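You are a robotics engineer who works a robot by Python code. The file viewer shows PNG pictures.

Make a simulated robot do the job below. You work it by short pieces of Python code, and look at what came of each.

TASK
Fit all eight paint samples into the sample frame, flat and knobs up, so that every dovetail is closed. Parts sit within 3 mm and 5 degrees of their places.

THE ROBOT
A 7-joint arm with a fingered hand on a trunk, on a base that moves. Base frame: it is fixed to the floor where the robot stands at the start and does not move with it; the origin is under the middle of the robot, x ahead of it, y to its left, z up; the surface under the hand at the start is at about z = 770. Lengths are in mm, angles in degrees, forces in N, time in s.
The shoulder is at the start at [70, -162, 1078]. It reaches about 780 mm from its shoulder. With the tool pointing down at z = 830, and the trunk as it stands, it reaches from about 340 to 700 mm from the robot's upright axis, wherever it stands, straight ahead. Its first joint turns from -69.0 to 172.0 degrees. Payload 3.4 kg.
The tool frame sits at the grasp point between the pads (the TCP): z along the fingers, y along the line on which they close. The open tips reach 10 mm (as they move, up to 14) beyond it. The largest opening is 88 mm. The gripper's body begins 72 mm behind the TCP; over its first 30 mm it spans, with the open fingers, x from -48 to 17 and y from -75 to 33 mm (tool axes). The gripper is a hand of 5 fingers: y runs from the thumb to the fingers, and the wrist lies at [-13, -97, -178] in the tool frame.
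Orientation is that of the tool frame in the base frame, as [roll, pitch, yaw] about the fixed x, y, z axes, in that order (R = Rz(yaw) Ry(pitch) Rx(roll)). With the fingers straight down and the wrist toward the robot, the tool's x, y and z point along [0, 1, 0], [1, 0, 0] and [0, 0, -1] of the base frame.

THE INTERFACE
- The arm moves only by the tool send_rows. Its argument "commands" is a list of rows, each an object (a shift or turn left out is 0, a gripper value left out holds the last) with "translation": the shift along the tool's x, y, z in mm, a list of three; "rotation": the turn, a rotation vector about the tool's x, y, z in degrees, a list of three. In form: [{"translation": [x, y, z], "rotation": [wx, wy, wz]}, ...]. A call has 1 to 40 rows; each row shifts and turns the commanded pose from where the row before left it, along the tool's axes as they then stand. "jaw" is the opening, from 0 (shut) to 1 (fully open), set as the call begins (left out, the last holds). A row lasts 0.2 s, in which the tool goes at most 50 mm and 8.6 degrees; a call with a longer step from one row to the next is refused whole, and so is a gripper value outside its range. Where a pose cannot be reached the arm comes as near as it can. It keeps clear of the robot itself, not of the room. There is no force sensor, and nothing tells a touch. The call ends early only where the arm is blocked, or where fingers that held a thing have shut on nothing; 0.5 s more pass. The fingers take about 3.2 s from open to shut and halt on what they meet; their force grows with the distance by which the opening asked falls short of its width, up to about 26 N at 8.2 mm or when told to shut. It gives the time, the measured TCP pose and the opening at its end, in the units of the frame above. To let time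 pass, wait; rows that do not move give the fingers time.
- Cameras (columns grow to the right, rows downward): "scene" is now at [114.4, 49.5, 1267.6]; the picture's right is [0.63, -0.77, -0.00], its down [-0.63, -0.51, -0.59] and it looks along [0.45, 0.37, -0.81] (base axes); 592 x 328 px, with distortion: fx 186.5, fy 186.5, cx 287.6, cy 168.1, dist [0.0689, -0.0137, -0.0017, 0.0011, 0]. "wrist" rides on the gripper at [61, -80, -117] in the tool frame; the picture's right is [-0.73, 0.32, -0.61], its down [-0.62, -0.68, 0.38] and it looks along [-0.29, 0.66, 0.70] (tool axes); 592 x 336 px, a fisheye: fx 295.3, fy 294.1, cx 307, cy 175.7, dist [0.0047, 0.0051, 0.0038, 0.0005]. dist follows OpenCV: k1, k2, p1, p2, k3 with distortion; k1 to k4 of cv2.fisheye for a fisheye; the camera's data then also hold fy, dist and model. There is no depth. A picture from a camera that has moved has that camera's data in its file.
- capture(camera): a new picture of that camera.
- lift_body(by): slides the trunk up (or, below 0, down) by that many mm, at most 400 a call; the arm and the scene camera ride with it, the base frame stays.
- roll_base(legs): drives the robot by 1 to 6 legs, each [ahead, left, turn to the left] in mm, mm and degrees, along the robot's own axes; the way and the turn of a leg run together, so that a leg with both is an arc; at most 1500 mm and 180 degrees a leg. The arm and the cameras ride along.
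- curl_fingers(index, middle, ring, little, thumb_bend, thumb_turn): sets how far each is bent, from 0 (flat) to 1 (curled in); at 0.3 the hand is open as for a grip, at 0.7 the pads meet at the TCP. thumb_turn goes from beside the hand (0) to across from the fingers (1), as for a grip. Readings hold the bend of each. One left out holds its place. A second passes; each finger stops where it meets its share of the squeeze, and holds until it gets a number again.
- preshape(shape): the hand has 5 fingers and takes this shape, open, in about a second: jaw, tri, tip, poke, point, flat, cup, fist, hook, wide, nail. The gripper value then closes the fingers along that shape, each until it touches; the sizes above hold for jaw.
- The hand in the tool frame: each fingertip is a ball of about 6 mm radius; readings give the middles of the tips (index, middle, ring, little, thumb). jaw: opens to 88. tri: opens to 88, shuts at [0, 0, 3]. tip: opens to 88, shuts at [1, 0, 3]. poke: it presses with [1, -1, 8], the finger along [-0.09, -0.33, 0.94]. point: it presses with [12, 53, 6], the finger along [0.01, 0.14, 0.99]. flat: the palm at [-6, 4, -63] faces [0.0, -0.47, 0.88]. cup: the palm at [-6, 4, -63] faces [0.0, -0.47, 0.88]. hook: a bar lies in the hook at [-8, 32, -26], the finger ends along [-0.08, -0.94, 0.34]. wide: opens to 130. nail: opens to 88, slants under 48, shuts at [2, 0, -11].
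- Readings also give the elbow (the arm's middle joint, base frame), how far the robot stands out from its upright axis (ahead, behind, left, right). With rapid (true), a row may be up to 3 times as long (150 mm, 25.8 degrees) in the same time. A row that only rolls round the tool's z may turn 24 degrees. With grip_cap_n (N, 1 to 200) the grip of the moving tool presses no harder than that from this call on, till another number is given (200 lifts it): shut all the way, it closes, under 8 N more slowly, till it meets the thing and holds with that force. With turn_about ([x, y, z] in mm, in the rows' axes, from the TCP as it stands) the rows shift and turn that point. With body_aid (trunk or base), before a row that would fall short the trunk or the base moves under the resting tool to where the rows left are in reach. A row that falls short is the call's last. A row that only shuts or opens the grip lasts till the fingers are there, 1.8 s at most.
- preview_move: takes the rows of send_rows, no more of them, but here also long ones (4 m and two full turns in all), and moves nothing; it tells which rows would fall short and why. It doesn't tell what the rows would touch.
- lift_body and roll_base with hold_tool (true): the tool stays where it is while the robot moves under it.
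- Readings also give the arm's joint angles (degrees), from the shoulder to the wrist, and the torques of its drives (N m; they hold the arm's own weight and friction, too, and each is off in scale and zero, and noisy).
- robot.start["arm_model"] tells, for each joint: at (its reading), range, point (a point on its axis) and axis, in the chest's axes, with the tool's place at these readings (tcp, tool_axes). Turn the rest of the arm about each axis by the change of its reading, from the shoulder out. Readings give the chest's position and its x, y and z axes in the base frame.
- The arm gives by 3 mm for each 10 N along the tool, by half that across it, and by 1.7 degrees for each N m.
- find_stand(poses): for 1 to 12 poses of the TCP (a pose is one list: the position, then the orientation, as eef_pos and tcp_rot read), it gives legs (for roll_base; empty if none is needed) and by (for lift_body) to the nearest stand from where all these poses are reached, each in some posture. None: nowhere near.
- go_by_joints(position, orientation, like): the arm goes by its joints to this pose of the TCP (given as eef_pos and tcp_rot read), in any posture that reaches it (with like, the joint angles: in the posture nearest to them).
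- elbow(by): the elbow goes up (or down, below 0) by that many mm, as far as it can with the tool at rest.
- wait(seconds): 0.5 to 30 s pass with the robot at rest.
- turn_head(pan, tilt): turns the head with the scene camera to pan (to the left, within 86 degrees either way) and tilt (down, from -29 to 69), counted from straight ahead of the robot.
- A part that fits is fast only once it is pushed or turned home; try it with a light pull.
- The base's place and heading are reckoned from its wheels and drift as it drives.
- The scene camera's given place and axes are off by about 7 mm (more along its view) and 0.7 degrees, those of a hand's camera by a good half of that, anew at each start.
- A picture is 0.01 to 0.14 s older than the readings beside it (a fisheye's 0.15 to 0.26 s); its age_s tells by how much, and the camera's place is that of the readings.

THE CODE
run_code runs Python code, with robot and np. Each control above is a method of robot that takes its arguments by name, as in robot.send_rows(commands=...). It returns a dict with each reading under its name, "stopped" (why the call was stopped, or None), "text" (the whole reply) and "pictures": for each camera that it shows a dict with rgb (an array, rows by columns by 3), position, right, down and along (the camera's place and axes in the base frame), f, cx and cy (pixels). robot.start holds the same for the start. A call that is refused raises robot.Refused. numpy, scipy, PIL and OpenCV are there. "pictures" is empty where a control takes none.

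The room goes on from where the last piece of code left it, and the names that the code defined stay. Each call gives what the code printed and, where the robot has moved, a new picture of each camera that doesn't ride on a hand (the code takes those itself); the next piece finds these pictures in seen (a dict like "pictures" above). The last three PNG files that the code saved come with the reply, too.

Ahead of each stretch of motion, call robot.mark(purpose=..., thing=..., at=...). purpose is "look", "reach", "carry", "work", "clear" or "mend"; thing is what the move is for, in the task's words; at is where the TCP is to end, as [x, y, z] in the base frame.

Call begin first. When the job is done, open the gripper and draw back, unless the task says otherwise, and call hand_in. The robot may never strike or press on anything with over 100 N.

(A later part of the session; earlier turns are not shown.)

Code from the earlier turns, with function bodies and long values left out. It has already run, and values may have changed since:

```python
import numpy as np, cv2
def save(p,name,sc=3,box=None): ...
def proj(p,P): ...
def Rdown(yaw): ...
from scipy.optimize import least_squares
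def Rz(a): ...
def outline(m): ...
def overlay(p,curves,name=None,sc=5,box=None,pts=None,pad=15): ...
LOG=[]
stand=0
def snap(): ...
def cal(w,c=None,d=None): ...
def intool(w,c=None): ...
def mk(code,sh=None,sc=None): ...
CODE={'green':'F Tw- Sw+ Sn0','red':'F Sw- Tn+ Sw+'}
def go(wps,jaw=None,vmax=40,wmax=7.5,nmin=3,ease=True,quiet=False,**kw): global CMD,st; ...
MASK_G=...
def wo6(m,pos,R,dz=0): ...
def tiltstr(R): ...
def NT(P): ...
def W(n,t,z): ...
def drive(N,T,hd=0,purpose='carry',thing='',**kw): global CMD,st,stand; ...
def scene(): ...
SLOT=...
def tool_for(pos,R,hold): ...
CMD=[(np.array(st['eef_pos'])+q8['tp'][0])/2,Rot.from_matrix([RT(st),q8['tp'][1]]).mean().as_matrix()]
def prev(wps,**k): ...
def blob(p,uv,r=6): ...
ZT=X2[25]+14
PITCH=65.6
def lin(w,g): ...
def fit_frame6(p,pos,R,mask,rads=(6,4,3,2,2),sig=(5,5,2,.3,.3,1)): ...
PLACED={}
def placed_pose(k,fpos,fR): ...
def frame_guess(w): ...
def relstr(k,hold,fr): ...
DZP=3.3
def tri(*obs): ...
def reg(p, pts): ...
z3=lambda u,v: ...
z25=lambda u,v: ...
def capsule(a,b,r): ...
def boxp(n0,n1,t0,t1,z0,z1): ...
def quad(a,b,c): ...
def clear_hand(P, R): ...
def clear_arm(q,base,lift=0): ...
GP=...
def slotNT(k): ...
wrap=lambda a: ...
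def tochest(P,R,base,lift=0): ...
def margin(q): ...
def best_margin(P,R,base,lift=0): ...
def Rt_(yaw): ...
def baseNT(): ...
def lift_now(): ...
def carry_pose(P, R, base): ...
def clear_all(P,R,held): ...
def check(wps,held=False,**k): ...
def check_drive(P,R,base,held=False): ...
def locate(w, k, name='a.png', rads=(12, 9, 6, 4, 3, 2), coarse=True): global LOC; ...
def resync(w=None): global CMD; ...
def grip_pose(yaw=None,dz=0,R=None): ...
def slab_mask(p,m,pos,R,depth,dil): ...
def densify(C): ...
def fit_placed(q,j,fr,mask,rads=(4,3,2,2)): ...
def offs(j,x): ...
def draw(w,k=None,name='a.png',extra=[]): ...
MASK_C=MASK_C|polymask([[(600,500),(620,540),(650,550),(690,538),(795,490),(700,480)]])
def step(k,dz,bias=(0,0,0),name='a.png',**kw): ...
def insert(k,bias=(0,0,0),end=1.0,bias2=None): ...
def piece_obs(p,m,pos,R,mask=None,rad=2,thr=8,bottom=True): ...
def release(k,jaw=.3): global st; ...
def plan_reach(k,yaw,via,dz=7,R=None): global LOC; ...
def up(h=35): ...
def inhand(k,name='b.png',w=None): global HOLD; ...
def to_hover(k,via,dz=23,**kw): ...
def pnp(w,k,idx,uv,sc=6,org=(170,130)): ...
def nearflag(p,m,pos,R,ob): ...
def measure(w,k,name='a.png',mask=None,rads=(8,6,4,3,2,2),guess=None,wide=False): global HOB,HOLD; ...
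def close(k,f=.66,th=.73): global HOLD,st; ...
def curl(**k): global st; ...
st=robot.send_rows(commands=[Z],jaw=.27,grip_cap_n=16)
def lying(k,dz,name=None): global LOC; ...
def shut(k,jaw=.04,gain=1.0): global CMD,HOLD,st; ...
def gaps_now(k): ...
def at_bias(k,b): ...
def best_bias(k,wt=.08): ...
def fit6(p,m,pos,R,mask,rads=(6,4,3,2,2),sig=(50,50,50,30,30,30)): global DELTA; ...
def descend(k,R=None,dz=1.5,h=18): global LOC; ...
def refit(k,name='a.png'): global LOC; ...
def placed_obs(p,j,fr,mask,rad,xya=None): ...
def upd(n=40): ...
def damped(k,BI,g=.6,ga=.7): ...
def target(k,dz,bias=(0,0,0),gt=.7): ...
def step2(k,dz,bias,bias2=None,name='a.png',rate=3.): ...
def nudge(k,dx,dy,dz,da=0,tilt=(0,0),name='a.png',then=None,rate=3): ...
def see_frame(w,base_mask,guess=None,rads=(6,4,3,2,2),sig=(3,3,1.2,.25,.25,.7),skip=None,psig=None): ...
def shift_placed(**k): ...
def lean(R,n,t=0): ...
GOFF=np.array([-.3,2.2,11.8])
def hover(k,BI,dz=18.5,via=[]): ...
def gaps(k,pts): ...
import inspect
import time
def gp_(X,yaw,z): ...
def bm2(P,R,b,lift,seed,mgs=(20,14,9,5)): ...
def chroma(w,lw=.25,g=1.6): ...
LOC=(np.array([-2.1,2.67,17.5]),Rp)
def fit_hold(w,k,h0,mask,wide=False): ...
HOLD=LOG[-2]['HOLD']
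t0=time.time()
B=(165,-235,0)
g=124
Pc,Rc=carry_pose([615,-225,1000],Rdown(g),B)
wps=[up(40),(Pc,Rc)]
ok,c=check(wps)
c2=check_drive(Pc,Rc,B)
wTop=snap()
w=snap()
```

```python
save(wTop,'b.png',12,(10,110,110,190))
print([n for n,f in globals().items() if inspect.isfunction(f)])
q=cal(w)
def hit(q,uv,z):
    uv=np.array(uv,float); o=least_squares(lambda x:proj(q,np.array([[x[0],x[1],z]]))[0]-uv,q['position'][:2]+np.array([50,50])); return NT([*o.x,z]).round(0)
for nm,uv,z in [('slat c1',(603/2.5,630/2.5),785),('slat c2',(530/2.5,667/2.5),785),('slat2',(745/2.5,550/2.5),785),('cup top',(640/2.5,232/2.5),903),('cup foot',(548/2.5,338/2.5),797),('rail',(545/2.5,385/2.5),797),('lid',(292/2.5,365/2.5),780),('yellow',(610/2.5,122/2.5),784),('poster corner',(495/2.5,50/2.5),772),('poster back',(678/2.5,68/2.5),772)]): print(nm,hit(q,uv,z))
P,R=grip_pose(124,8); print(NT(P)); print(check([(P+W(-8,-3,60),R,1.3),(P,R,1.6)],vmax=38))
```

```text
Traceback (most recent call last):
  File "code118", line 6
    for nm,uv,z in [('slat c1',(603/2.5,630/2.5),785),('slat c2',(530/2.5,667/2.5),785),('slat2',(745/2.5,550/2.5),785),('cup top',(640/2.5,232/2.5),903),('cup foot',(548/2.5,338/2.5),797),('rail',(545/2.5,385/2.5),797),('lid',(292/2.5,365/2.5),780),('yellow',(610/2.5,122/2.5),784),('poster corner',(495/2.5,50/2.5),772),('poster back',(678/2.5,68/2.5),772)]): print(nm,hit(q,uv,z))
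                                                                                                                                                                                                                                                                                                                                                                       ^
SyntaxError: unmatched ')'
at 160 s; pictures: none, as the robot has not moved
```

```python
save(wTop,'b.png',12,(10,110,110,190))
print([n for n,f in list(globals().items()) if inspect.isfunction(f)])
q=cal(w)
def hit2(q,uv,z):
    uv=np.array(uv,float); o=least_squares(lambda x:proj(q,np.array([[x[0],x[1],z]]))[0]-uv,np.array(q['position'][:2])+np.array([50,50])); return NT([*o.x,z]).round(0)
L=[('slat c1',603,630,785),('slat c2',530,667,785),('slat2',745,550,785),('cup top',640,232,903),('cup foot',548,338,797),('rail',545,385,797),('lid',292,365,780),('yellow',610,122,784),('poster corner',495,50,772),('poster back',678,68,772)]
for nm,u,v,z in L: print(nm,hit2(q,(u/2.5,v/2.5),z))
P,R=grip_pose(124,8); print(NT(P)); print(check([(P+W(-8,-3,60),R,1.3),(P,R,1.6)],vmax=38))
```

```text
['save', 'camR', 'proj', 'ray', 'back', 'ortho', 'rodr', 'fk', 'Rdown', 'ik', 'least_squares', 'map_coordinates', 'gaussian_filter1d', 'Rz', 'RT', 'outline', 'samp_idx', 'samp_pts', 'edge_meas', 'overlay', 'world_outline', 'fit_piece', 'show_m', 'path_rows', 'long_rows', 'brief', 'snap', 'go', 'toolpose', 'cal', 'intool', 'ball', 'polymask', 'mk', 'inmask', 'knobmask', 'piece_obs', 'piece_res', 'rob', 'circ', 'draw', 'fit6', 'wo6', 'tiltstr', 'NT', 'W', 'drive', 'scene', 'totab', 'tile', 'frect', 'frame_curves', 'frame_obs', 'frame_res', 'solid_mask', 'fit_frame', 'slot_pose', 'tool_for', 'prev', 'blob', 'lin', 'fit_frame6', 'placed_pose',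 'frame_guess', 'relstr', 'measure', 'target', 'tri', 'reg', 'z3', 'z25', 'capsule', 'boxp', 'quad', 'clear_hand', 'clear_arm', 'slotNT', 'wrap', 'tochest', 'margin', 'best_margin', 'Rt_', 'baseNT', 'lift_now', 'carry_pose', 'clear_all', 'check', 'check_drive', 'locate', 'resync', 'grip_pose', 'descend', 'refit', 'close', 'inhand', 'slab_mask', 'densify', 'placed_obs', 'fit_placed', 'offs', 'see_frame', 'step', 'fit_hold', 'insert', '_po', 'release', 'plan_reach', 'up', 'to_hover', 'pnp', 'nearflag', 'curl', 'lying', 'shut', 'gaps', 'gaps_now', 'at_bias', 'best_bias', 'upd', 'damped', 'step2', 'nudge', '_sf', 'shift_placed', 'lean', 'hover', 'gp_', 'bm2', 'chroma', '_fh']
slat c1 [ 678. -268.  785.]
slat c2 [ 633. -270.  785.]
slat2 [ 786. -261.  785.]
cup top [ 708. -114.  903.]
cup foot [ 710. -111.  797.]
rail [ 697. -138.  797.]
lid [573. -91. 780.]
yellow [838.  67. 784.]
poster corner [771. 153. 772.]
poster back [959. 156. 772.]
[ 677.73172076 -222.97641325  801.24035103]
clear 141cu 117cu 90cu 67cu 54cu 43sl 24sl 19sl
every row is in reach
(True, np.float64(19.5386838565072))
at 160 s; pictures: scene, b.png
```

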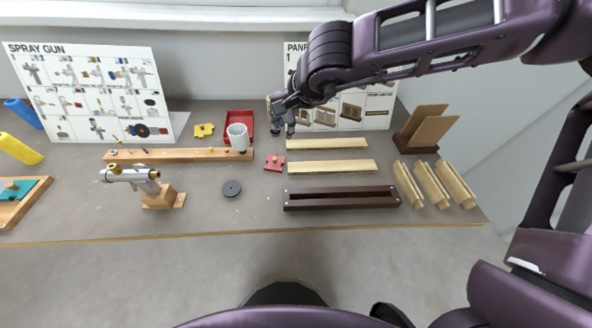

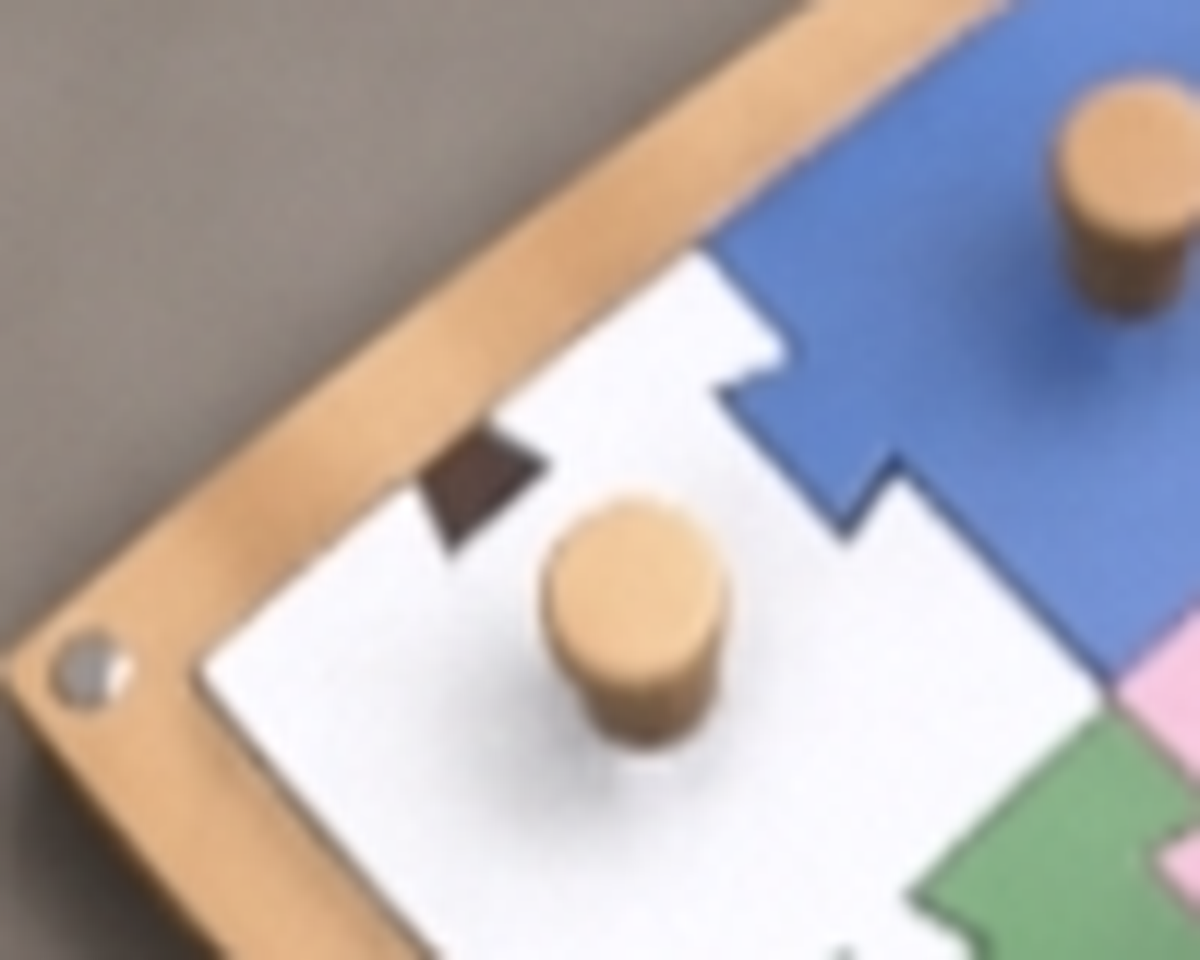

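```python
X=CMD[0]+CMD[1]@LOC[0]; RX=CMD[1]@LOC[1]; c=np.array(q['position']); X=c+(X-c)*(782.8-c[2])/(X[2]-c[2]); R=Rt_(124); P=X-R@GOFF+[0,0,6]
go([(P+W(-6,-2,55),R,1.3),(P,R,1.8)],vmax=38)
LOC=(R.T@(X-P),R.T@RX); refit('red'); m=mk(CODE['red']); w=LOG[-1]
r=fit6(intool(chroma(lin(w,1.3),.2,2)),m,*LOC,MASK_G|MASK_C,(3,2,2),sig=(5,5,3,.3,.3,3)); print('chroma',r[0].round(2),tiltstr(r[1]),r[2],DELTA, cal(w)['tp'][0])
i0=[i for i,w_ in enumerate(LOG) if w_.get('k')=='white'][0]; save(LOG[i0],'b.png',2.5,(0,0,592,336))
```

```text
{'stopped': None, 't': 162.0, 'eef_pos': [712.1, -47.7, 800.9], 'tcp_rot': [179.9, -0.1, 138.6], 'finger_gap': 30.4, 'joint angles': [99.0, 16.7, -123.0, 96.5, -125.1, 37.0, -110.0], 'robot x, y, heading': [212.4, -218.0, 14.3], 'chest position': [213.6, -225.8, 1078.6]}
  read-cmd [ 0.8 -1.2  0.3] [0.14 0.01 0.1 ]
in tool [-1.4  -0.09 16.02] tilt [ 0.1  -0.01] yaw 45.23 0.19 82 -0.24
chroma [-1.83 -0.45 16.11] tilt [ 0.17 -0.15] yaw 45.48 0.12232452136694635 0.12507546122233737 [712.50735017 -46.82182359 800.11076061]
at 162 s; pictures: scene, a.png, b.png
```

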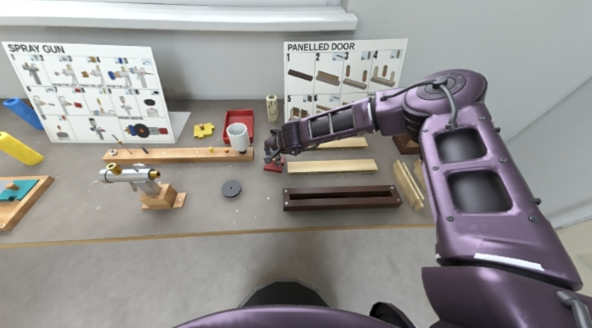

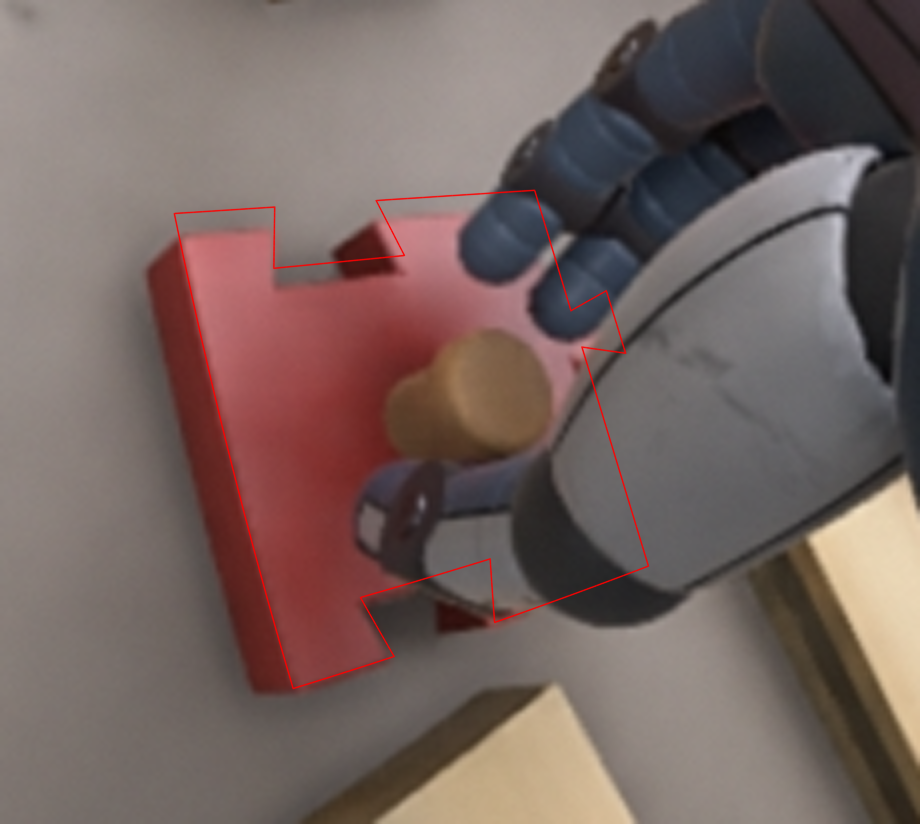

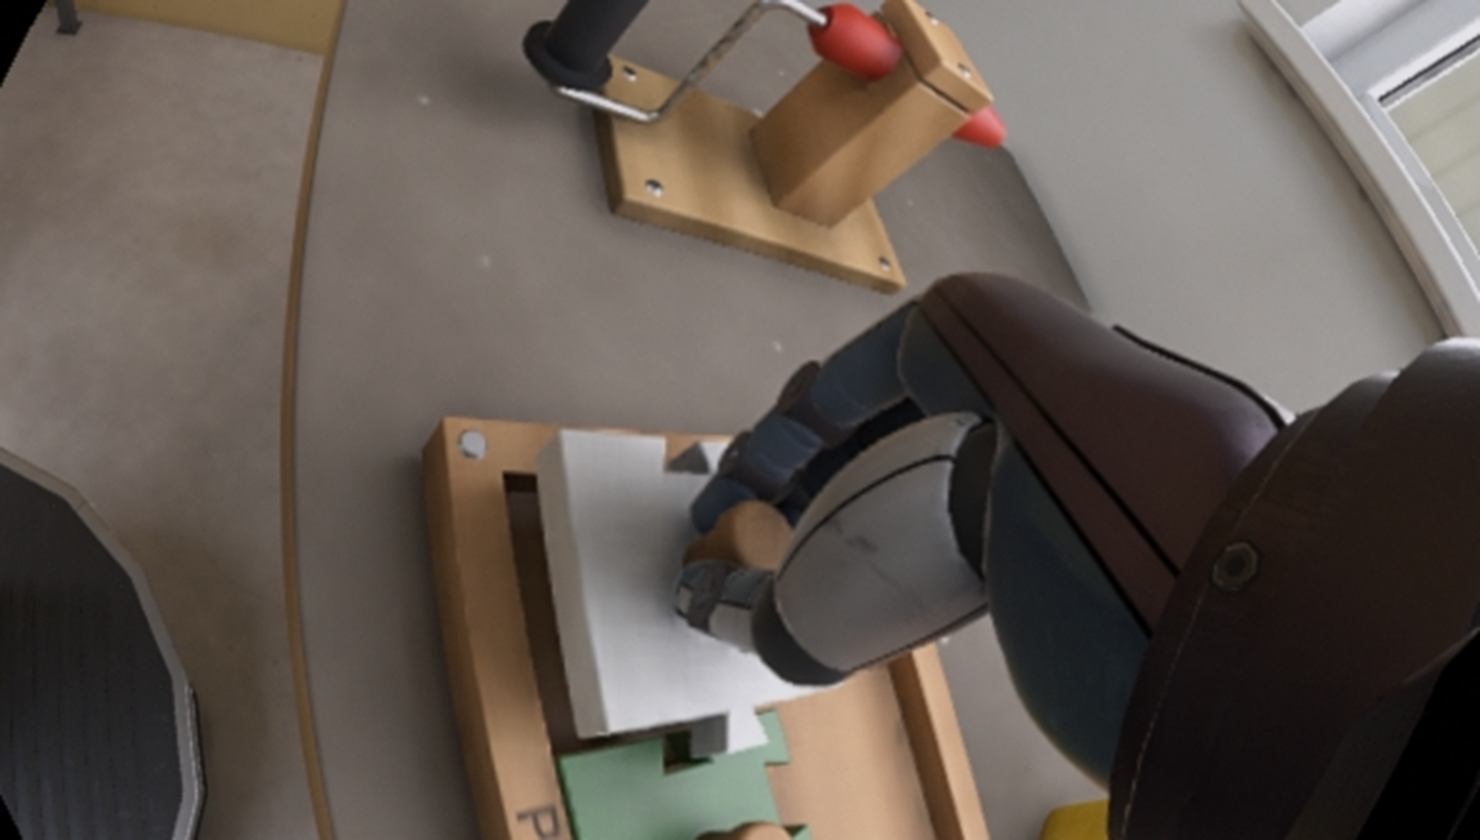

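```python
q=intool(w); uvs=proj(q,wo6(m,*LOC)); 
def nearest(uvs,pts): return [int(np.linalg.norm(uvs-np.array(p),axis=1).argmin()) for p in pts]
pts=np.array([(180,235),(274,231),(276,286),(401,274),(383,221),(293,689),(394,657),(362,599)])/4+[170,130]
idx=nearest(uvs,pts); print(idx)
V3=np.c_[outline(m),np.zeros(len(outline(m)))]
o=least_squares(lambda x:(proj(q,V3[idx]@(LOC[1]@Rz(x[3])).T+x[:3])-pts).ravel(),np.r_[LOC[0],0]); print(o.x,o.fun.round(1))
g0=(o.x[:3],LOC[1]@Rz(o.x[3]))
for nm,ww in (('lin',lin(w,1.8)),('chroma',chroma(lin(w,1.3),.2,2))):
    r=fit6(intool(ww),m,*g0,MASK_G|MASK_C,(3,2,2),sig=(5,5,3,.3,.3,3)); print(nm,r[0].round(2),tiltstr(r[1]),r[2],len(r[3][0]),DELTA)
overlay(q,[wo6(m,*r[:2])],'a.png',4,(170,130,400,336),pts=r[3][3])
print(i0,[(i,w_['st']['t']) for i,w_ in enumerate(LOG[:i0])])
```

```text
[0, 15, 14, 13, 12, 1, 2, 3]
[-5.00161244  1.7440466  22.84172252 -0.12499248] [ 0.5 -0.   1.  -0.8  0.3  0.2  0.3 -0.1 -1.9 -0.1  0.7 -0.2 -0.5  0.2 -0.5  0.7]
lin [-4.36  1.65 23.74] tilt [0.04 0.07] yaw 45.29 0.18203198399962006 102 -0.6034311162831189
chroma [-3.97  0.85 21.72] tilt [ 0.08 -0.04] yaw 45.53 0.09748592642666837 102 -0.07107023796964841
23 [(0, 0.0), (1, 2.5), (2, 3.9), (3, 5.4), (4, 7.5), (5, 10.2), (6, 11.5), (7, 16.0), (8, 18.5), (9, 22.2), (10, 23.5), (11, 23.5), (12, 25.0), (13, 25.0), (14, 25.8), (15, 26.6), (16, 27.9), (17, 34.0), (18, 35.7), (19, 37.4), (20, 37.4), (21, 40.3), (22, 42.0)]
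at 162 s; pictures: a.png
```

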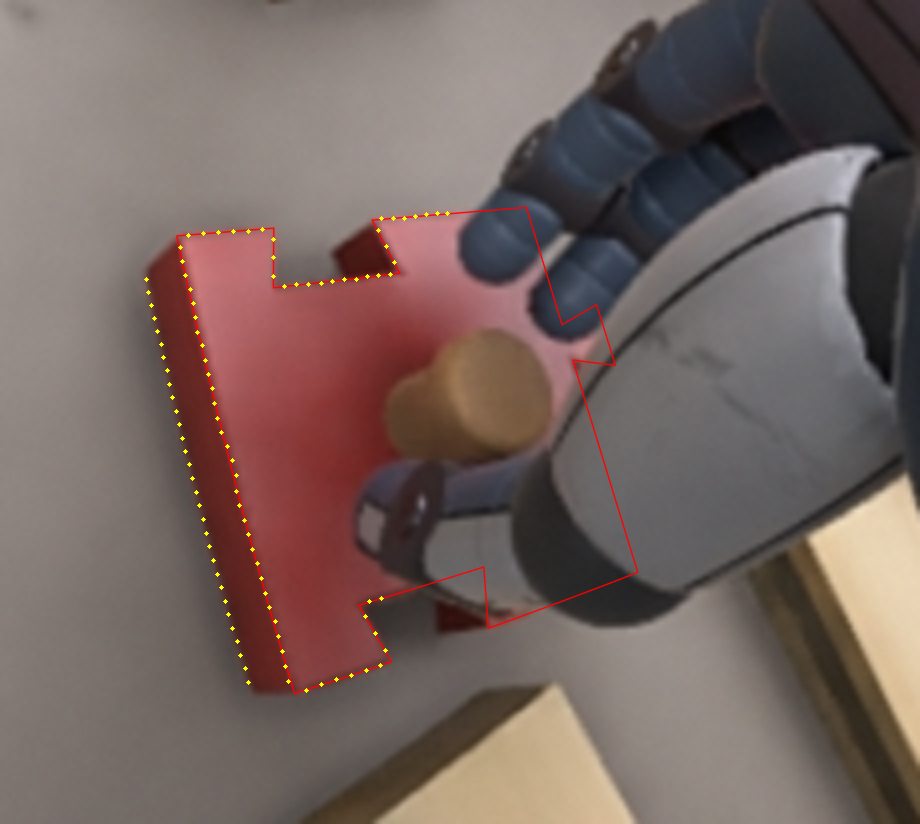

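```python
LOC=r[:2]
wfar=[w_ for w_ in LOG if w_['stand']==stand][0]
Pn,Rn=cal(w)['tp']; X=Pn+Rn@LOC[0]; print(NT(X))
Pf,Rf_=cal(wfar)['tp']
for nm,ww in (('lin',lin(wfar,1.8)),('chroma',chroma(lin(wfar,1.3),.2,2))):
    r2=fit6(intool(ww),m,np.array([-12.84,85.96,219.88]),Rf_.T@Rn@LOC[1],MASK_G,(3,2,2),sig=(15,15,15,.3,.3,3)); print(nm,r2[0].round(2),tiltstr(r2[1]),r2[2],len(r2[3][0]),DELTA,NT(Pf+Rf_@r2[0]))
c1=np.array(cal(w)['position']); c2=np.array(cal(wfar)['position']); d1=X-c1; d2=Pf+Rf_@r2[0]-c2
t=np.linalg.lstsq(np.c_[d1,-d2],c2-c1,rcond=None)[0]; print(t,NT(c1+t[0]*d1),NT(c2+t[1]*d2))
save(LOG[9],'b.png',2.5,(0,0,592,336))
```

```text
[ 681.03340745 -226.54053992  778.39087902]
lin [-13.4   87.27 222.49] tilt [0.44 0.1 ] yaw 46.05 0.12069069745125974 139 0.042401902588345586 [ 680.36620549 -221.00094628  778.16217057]
chroma [-12.67  85.09 218.11] tilt [0.33 0.24] yaw 46.06 0.06446685891948255 139 0.17522238595463271 [ 678.13368634 -221.61708136  782.53074266]
[0.86515001 0.95100551] [ 667.49585063 -226.0863063   797.8723625 ] [ 669.48762811 -223.41875015  799.19423858]
at 162 s; pictures: b.png
```

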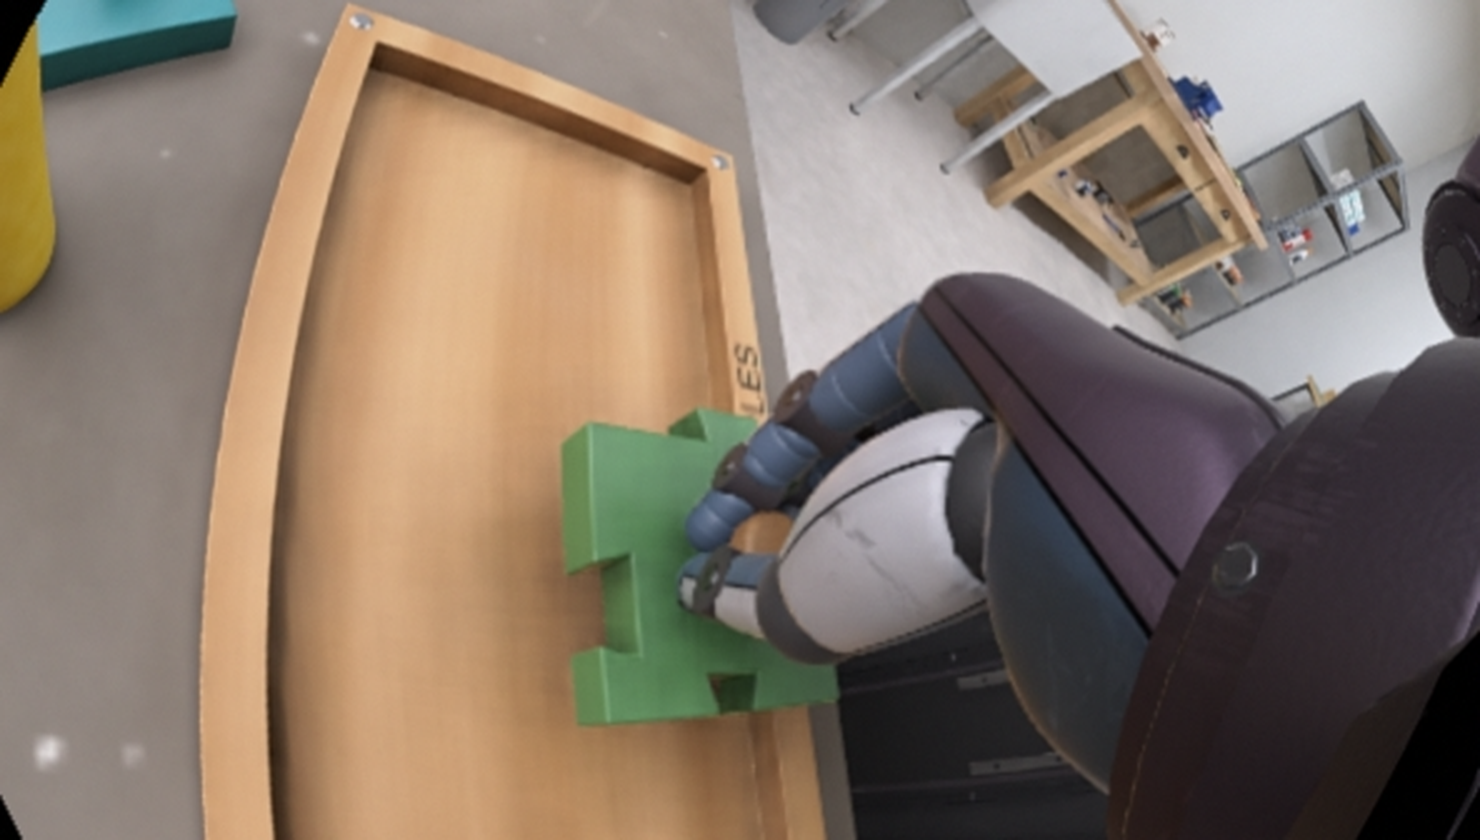

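```python
def cfit(w,k,g0,mask,sig=(5,5,3,.3,.3,3),rads=(4,3,2,2),name='a.png'):
    m=mk(CODE[k])
    for nm,ww in (('lin',lin(w,1.8)),('chroma',chroma(lin(w,1.3),.2,2))):
        r=fit6(intool(ww),m,*g0,mask,rads,sig=sig); print(nm,r[0].round(2),tiltstr(r[1]),round(r[2],2),len(r[3][0]),round(DELTA,2))
    if name: overlay(intool(w),[wo6(m,*r[:2])],name,4,(170,130,400,336),pts=r[3][3])
    return r[:2]
dd=np.array([-2.7,-1.5,6.3])
go([(CMD[0]+CMD[1]@dd,CMD[1],1)],nmin=1,ease=False)
w=snap(); LOC=cfit(w,'red',(LOC[0]-dd,LOC[1]),MASK_G|MASK_C); print(cal(w)['tp'][0],st['joint torques'])
```

```text
{'stopped': None, 't': 162.7, 'eef_pos': [712.7, -50.5, 795.8], 'tcp_rot': [179.9, 0.0, 138.6], 'finger_gap': 30.7, 'joint angles': [98.1, 17.0, -123.1, 96.2, -126.2, 36.8, -109.8], 'robot x, y, heading': [212.4, -218.0, 14.3], 'chest position': [213.1, -225.8, 1078.7]}
  read-cmd [ 0.3 -1.1  1.5] [ 0.07 -0.07  0.1 ]
lin [-0.02  1.12 12.18] tilt [ 0.05 -0.03] yaw 45.45 0.24 60 0.03
chroma [-2.15  2.83 10.34] tilt [ 0.   -0.08] yaw 45.60 0.13 97 -0.13
[713.42533616 -49.21573686 795.32587536] [12.14, 0.1, 3.82, -1.93, -0.12, -0.05, -0.12]
at 163 s; pictures: scene, a.png
```

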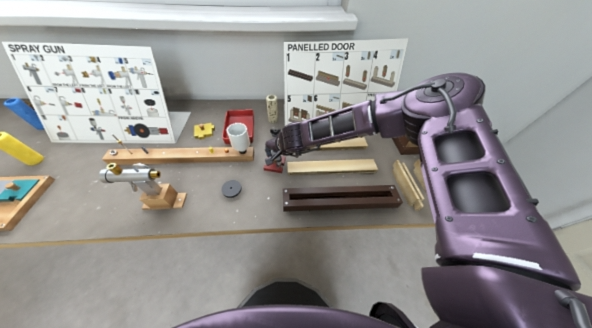

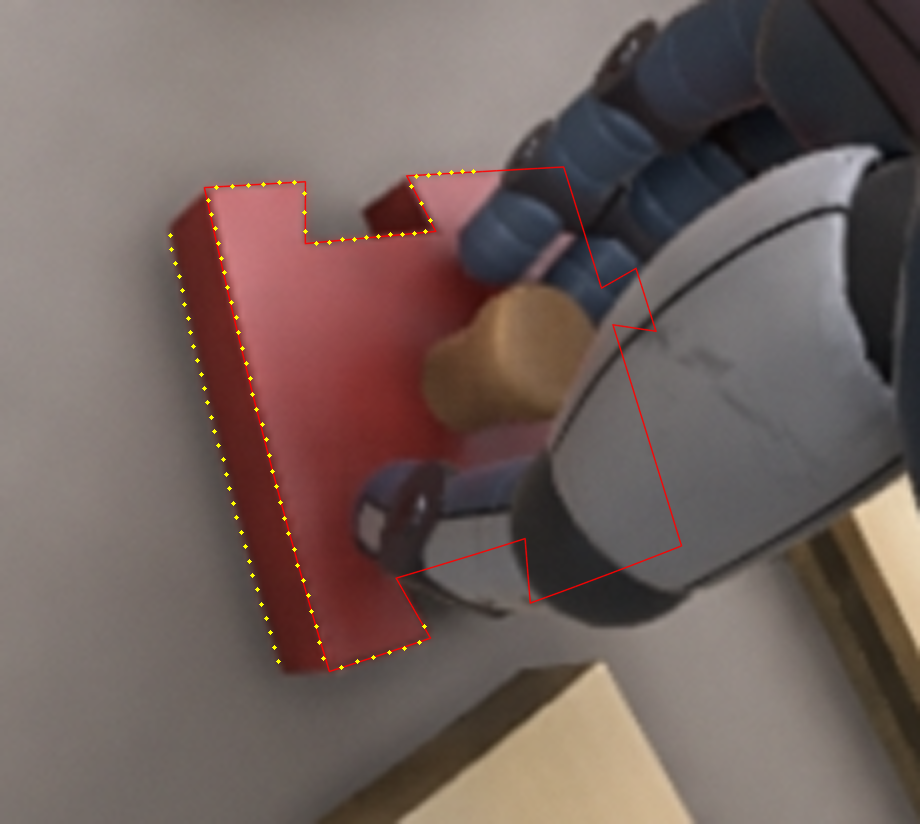

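```python
print([ (w_.get('age_s'),w_['st']['t']) for w_ in LOG[-4:]])
w=snap(); LOC=cfit(w,'red',LOC,MASK_G|MASK_C); print(cal(w)['tp'][0],w.get('age_s'),st['fingertips'])
```

```text
[(0.19, 154.7), (0.196, 159.9), (0.197, 162.0), (0.212, 162.7)]
lin [-2.38  2.69 10.5 ] tilt [-0.08 -0.01] yaw 45.45 0.19 96 -0.5
chroma [-2.17  2.86 10.38] tilt [-0.03 -0.1 ] yaw 45.62 0.12 97 -0.09
[713.42533616 -49.21573686 795.32587536] 0.212 [[4.8, 21.1, 2.6], [-9.8, 20.7, 3.6], [-23.8, 20.9, 0.3], [-35.9, 23.0, -10.2], [0.8, -22.3, 3.4]]
at 163 s; pictures: a.png
```

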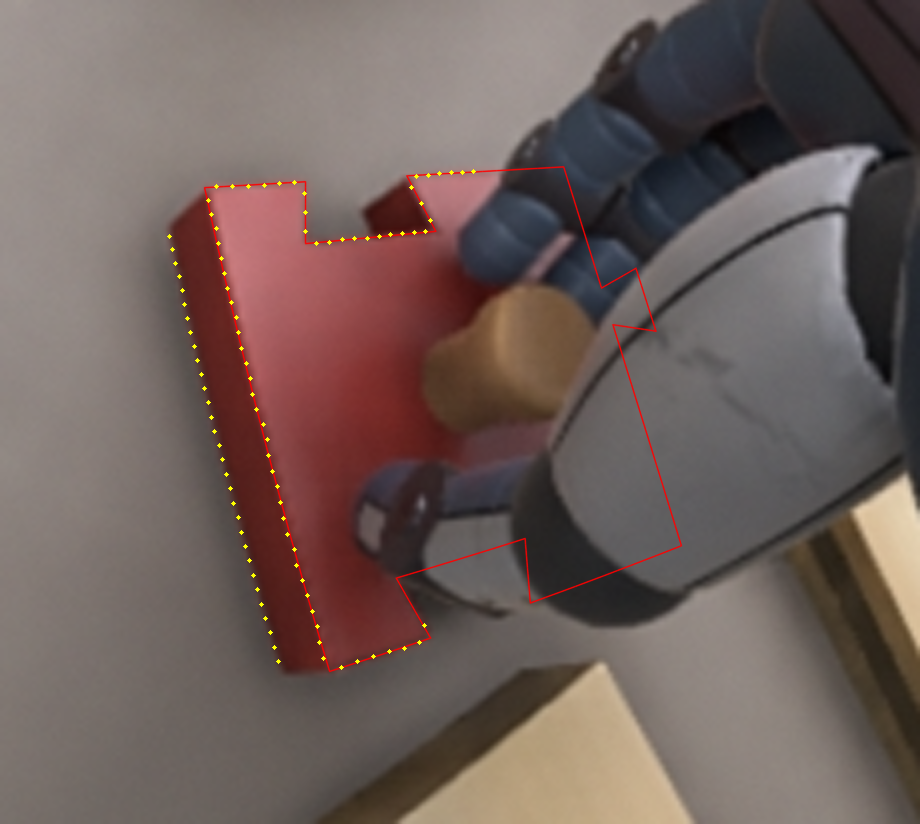

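```python
def fresh():
    global st
    st=robot.wait(seconds=.5); return snap()
w=fresh(); LOC=cfit(w,'red',LOC,MASK_G|MASK_C); print(cal(w)['tp'][0],w.get('age_s'),st['eef_pos'],st['fingertips'],st['joint torques'])
```

```text
lin [-1.76  2.64 10.48] tilt [-0.15 -0.11] yaw 45.56 0.17 97 -0.55
chroma [-1.55  2.52  9.96] tilt [-0.08 -0.1 ] yaw 45.60 0.14 96 -0.06
[713.47140524 -49.21510058 795.36372339] 0.188 [712.7, -50.5, 795.8] [[4.8, 21.1, 2.6], [-9.8, 20.7, 3.6], [-23.8, 20.9, 0.3], [-35.9, 23.0, -10.2], [0.8, -22.3, 3.4]] [12.59, 0.1, 3.41, -1.49, -0.22, 0.1, -0.09]
at 163 s; pictures: scene, a.png
```

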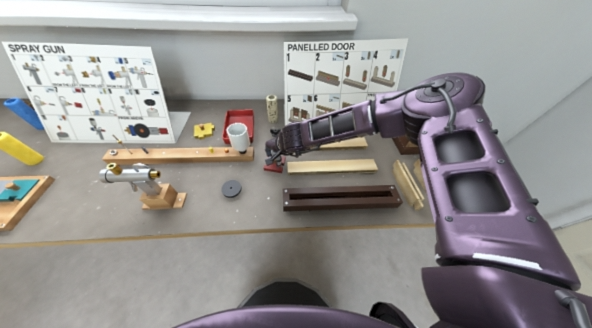

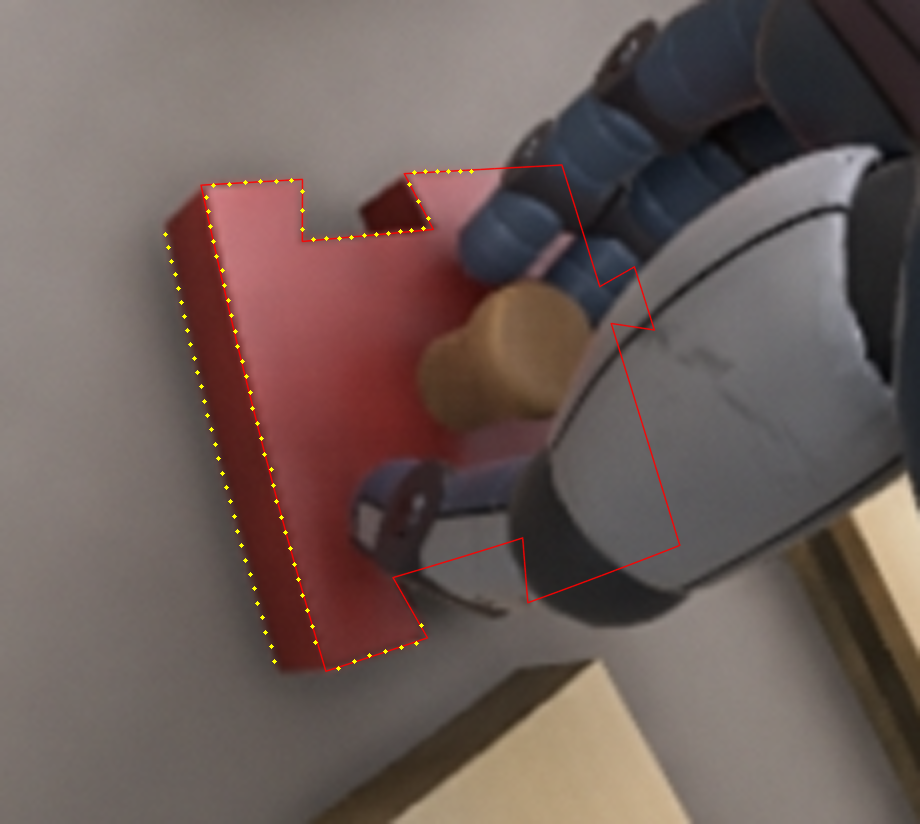

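```python
LOC=(np.array([-.3,2.5,9.4]),LOC[1])
shut('red'); HOLD=cfit(LOG[-1],'red',HOLD,MASK_C,sig=(5,5,3,3,3,3))
B=(70,420,8)
Pc,Rc=carry_pose([505,520,1010],Rdown(136),B); print(NT(Pc))
wps=[up(50),(Pc,Rc)]
print(check(wps,True)); check_drive(Pc,Rc,B,True); print(best_margin(*gp_((505,562),136,ZT+8),B))
```

```text
164.8 None 7.4 [0.65, 0.67, 0.7, 0.7, 0.67, 1.0] [[4.9, 11.5, 2.1], [-10.5, 8.7, 3.6], [0.7, -7.9, 1.7]]
hold [-0.26  2.5  11.64] tilt [0.14 2.07] yaw 43.47 0.24 118
lin [-0.34  3.14 12.78] tilt [-0.14  1.89] yaw 43.77 0.2 117 -0.64
chroma [-0.11  2.49 11.29] tilt [-0.09  1.17] yaw 44.05 0.13 118 -0.0
[ 595.86727175 -227.30286153 1010.        ]
clear -10sl -3sl 21sl 42cu 46cu 54cu 80cu 106cu 119cu
every row is in reach
(True, np.float64(-10.313419653688698))
drive clear (np.float64(36.057834187719685), 'gun*')
(20, array([  84.23016088,   21.22286434, -103.43226455,  112.30216489, -135.90723004,   59.47919785, -111.83596664]))
at 165 s; pictures: scene, c.png, a.png
```

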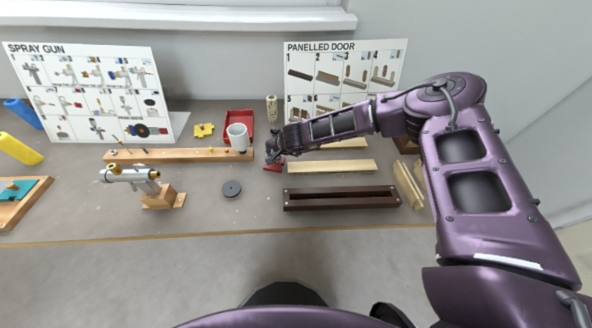

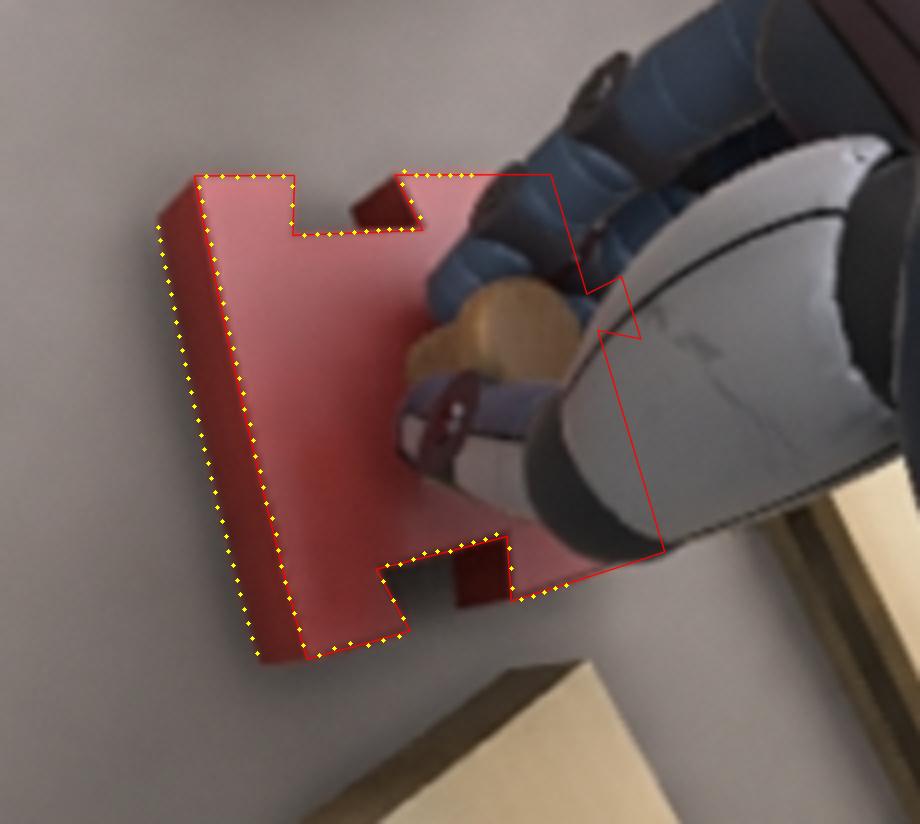

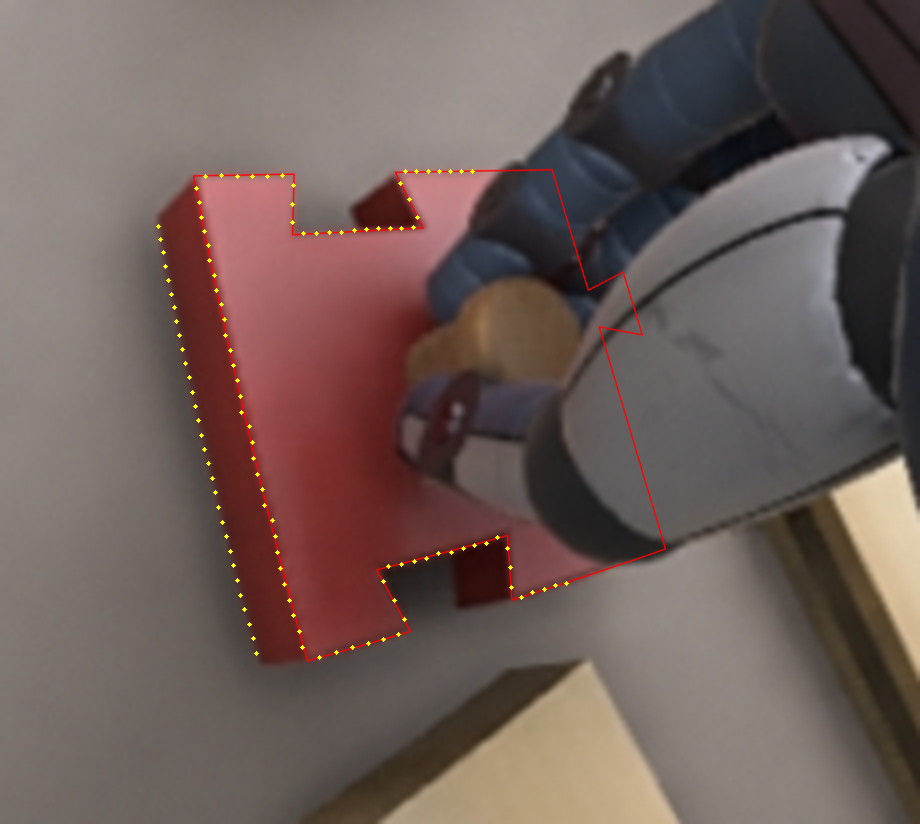

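```python
B=(55,415,10)
Pc,Rc=carry_pose([505,520,1015],Rdown(137),B); wps=[up(50),(Pc,Rc)]
ok,c=check(wps,True); c2=check_drive(Pc,Rc,B,True); assert ok and c2>35
robot.mark(purpose='carry',thing='red paint sample',at=W(506,562,803).round(0).tolist())
go(wps); wUp=snap()
drive(*B,purpose=None); w=snap(); resync()
HOLD=cfit(w,'red',HOLD,MASK_C,sig=(5,5,3,3,3,3),name='c.png')
g0=frame_guess(w); FR=g0; overlay(intool(w),[np.c_[outline(mk(CODE[j]))@Rz(v[2])[:2,:2].T+v[:2],np.full(len(outline(mk(CODE[j]))),DZP)]@g0[1].T+g0[0] for j,v in PLACED.items()],'a.png',2.5,(0,0,592,336))
```

```text
clear -10sl -4sl 21sl 43cu 47cu 57cu 81cu 107cu 121cu
every row is in reach
drive clear (np.float64(41.02950735971846), 'gun*')
{'stopped': None, 't': 167.3, 'eef_pos': [654.5, -82.7, 1015.4], 'tcp_rot': [180.0, 0.0, 141.5], 'finger_gap': 6.3, 'joint angles': [128.9, 26.8, -114.0, 112.8, -88.6, 47.2, -128.0], 'robot x, y, heading': [212.4, -218.0, 14.3], 'chest position': [210.8, -225.0, 1078.9]}
  read-cmd [ 1.2 -3.1  0.4] [-0.  -0.   0.2]
{'stopped': None, 't': 171.6, 'eef_pos': [352.1, 646.4, 1015.7], 'tcp_rot': [-179.9, 0.0, 152.4], 'finger_gap': 7.0, 'joint angles': [128.9, 26.8, -114.0, 112.8, -88.6, 47.2, -128.0], 'robot x, y, heading': [-56.8, 426.9, 25.2], 'chest position': [-55.5, 423.1, 1079.2]}
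  NT [ 51.9 427.5   0. ] 10.7 read-cmd [2.2 0.2 0.7]
lin [-0.67  1.52 11.67] tilt [0.06 3.86] yaw 45.68 0.2 116 -0.64
chroma [-0.48  1.35 11.26] tilt [-0.66  3.37] yaw 46.19 0.14 117 -0.4
at 172 s; pictures: scene, c.png, a.png
```

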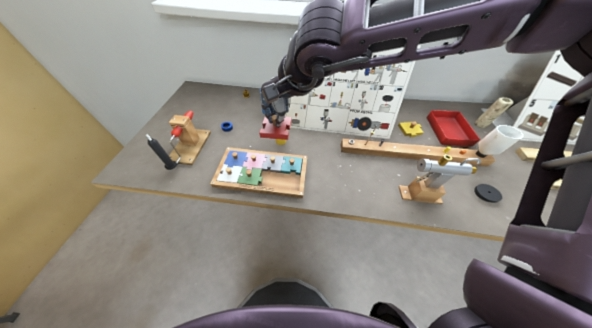

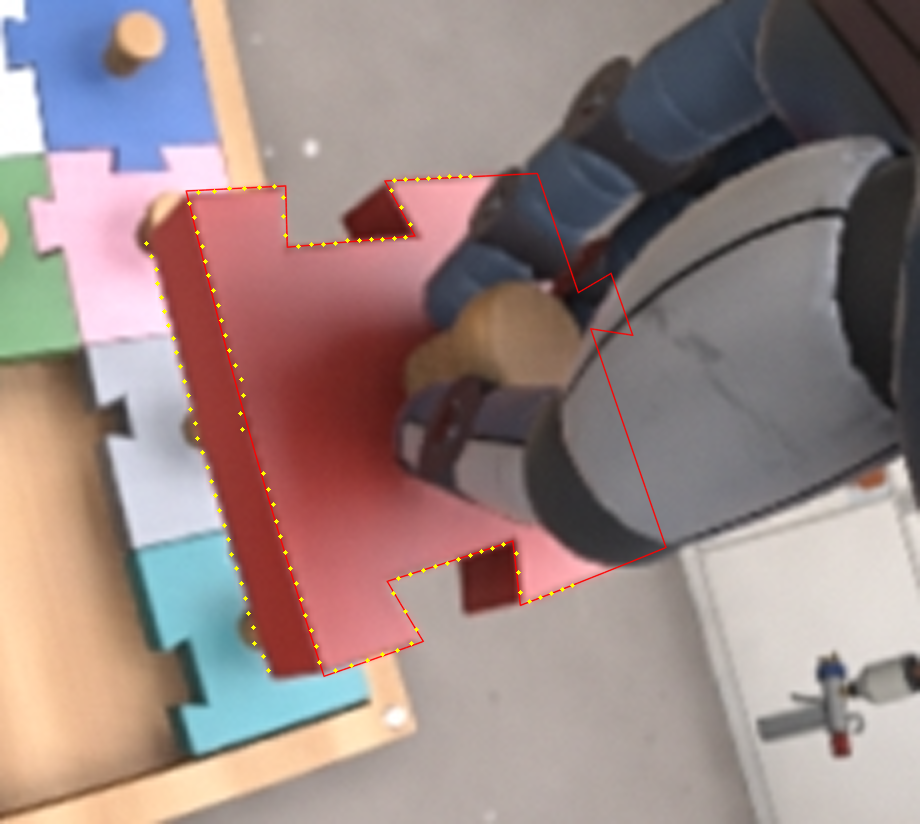

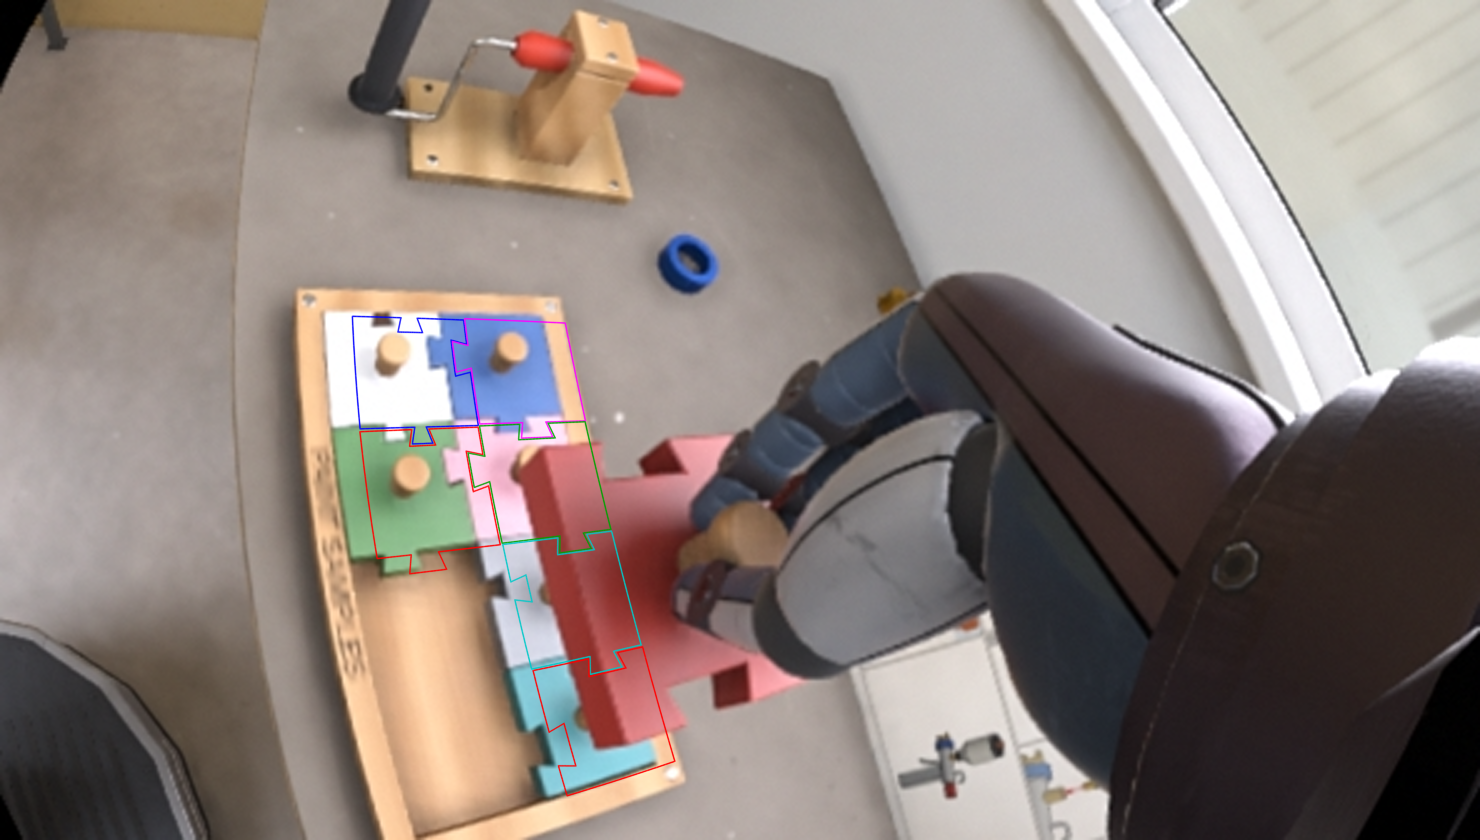

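```python
g1=(g0[0]+g0[1]@np.array([-14,2,0]),g0[1]); PSIG=.25
d,a=measure(w,'red',guess=g1,rads=(6,4,3,2,2))
print({k:offs(k,v) for k,v in PLACED.items()}); BI=best_bias('red',.03)
for b in [(0,-.5,0),(0,0,0),(-.3,0,0),(0,0,.4),(0,.4,0)]: print(b,{a:round(float(c),2) for a,c in gaps('red',at_bias('red',b)).items()})
```

```text
frame n 30 87 e 0.18 dx [-0.3  1.  -0.9  0.2 -0.  -0.9  0.4] sd [0.12 0.15 0.33 0.14 0.14 0.07] NT [524.1 601.7 789.5]
    green [-0.25 -1.3   0.43] was [-0.46 -0.95  0.29] 84
    white [-0.31 -0.94 -0.21] was [-0.23 -1.14 -0.26] 95
    blue [-0.9  -0.67 -0.07] was [-0.8  -0.4   0.03] 88
    pink [-0.94  0.47  0.53] was [-0.85  0.17  0.56] 76
    grey [-0.1   0.86  0.19] was [-0.2   0.75  0.25] 49
    teal [0.6  1.24 0.05] was [ 0.45  1.1  -0.1 ] 70
hold [-0.66  1.48 11.61] tilt [0.02 3.93] yaw 45.67 0.2 116 dl -0.61 | OFF [  8.47 -29.1  211.87] rot [-2.52  2.67  0.04]
{'green': array([-0.46, -0.95,  0.29]), 'white': array([-0.23, -1.14, -0.26]), 'blue': array([-0.8 , -0.4 ,  0.03]), 'pink': array([-0.85,  0.17,  0.56]), 'grey': array([-0.2 ,  0.75,  0.25]), 'teal': array([ 0.45,  1.1 , -0.1 ])}
  bias [ 0.42 -0.31  0.47] {'wall': 1.06, 'green': 0.67, 'pink': 1.5, 'grey': 0.67, 'teal': 1.25}
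(0, -0.5, 0) {'wall': 0.9, 'green': 0.78, 'pink': 1.98, 'grey': 0.07, 'teal': 1.92}
(0, 0, 0) {'wall': 0.9, 'green': 0.28, 'pink': 1.54, 'grey': 0.55, 'teal': 1.93}
(-0.3, 0, 0) {'wall': 0.6, 'green': 0.28, 'pink': 1.73, 'grey': 0.48, 'teal': 2.23}
(0, 0, 0.4) {'wall': 0.68, 'green': 0.36, 'pink': 1.52, 'grey': 0.82, 'teal': 1.76}
(0, 0.4, 0) {'wall': 0.9, 'green': -0.12, 'pink': 1.24, 'grey': 0.94, 'teal': 2.02}
at 172 s; pictures: a.png, b.png
```

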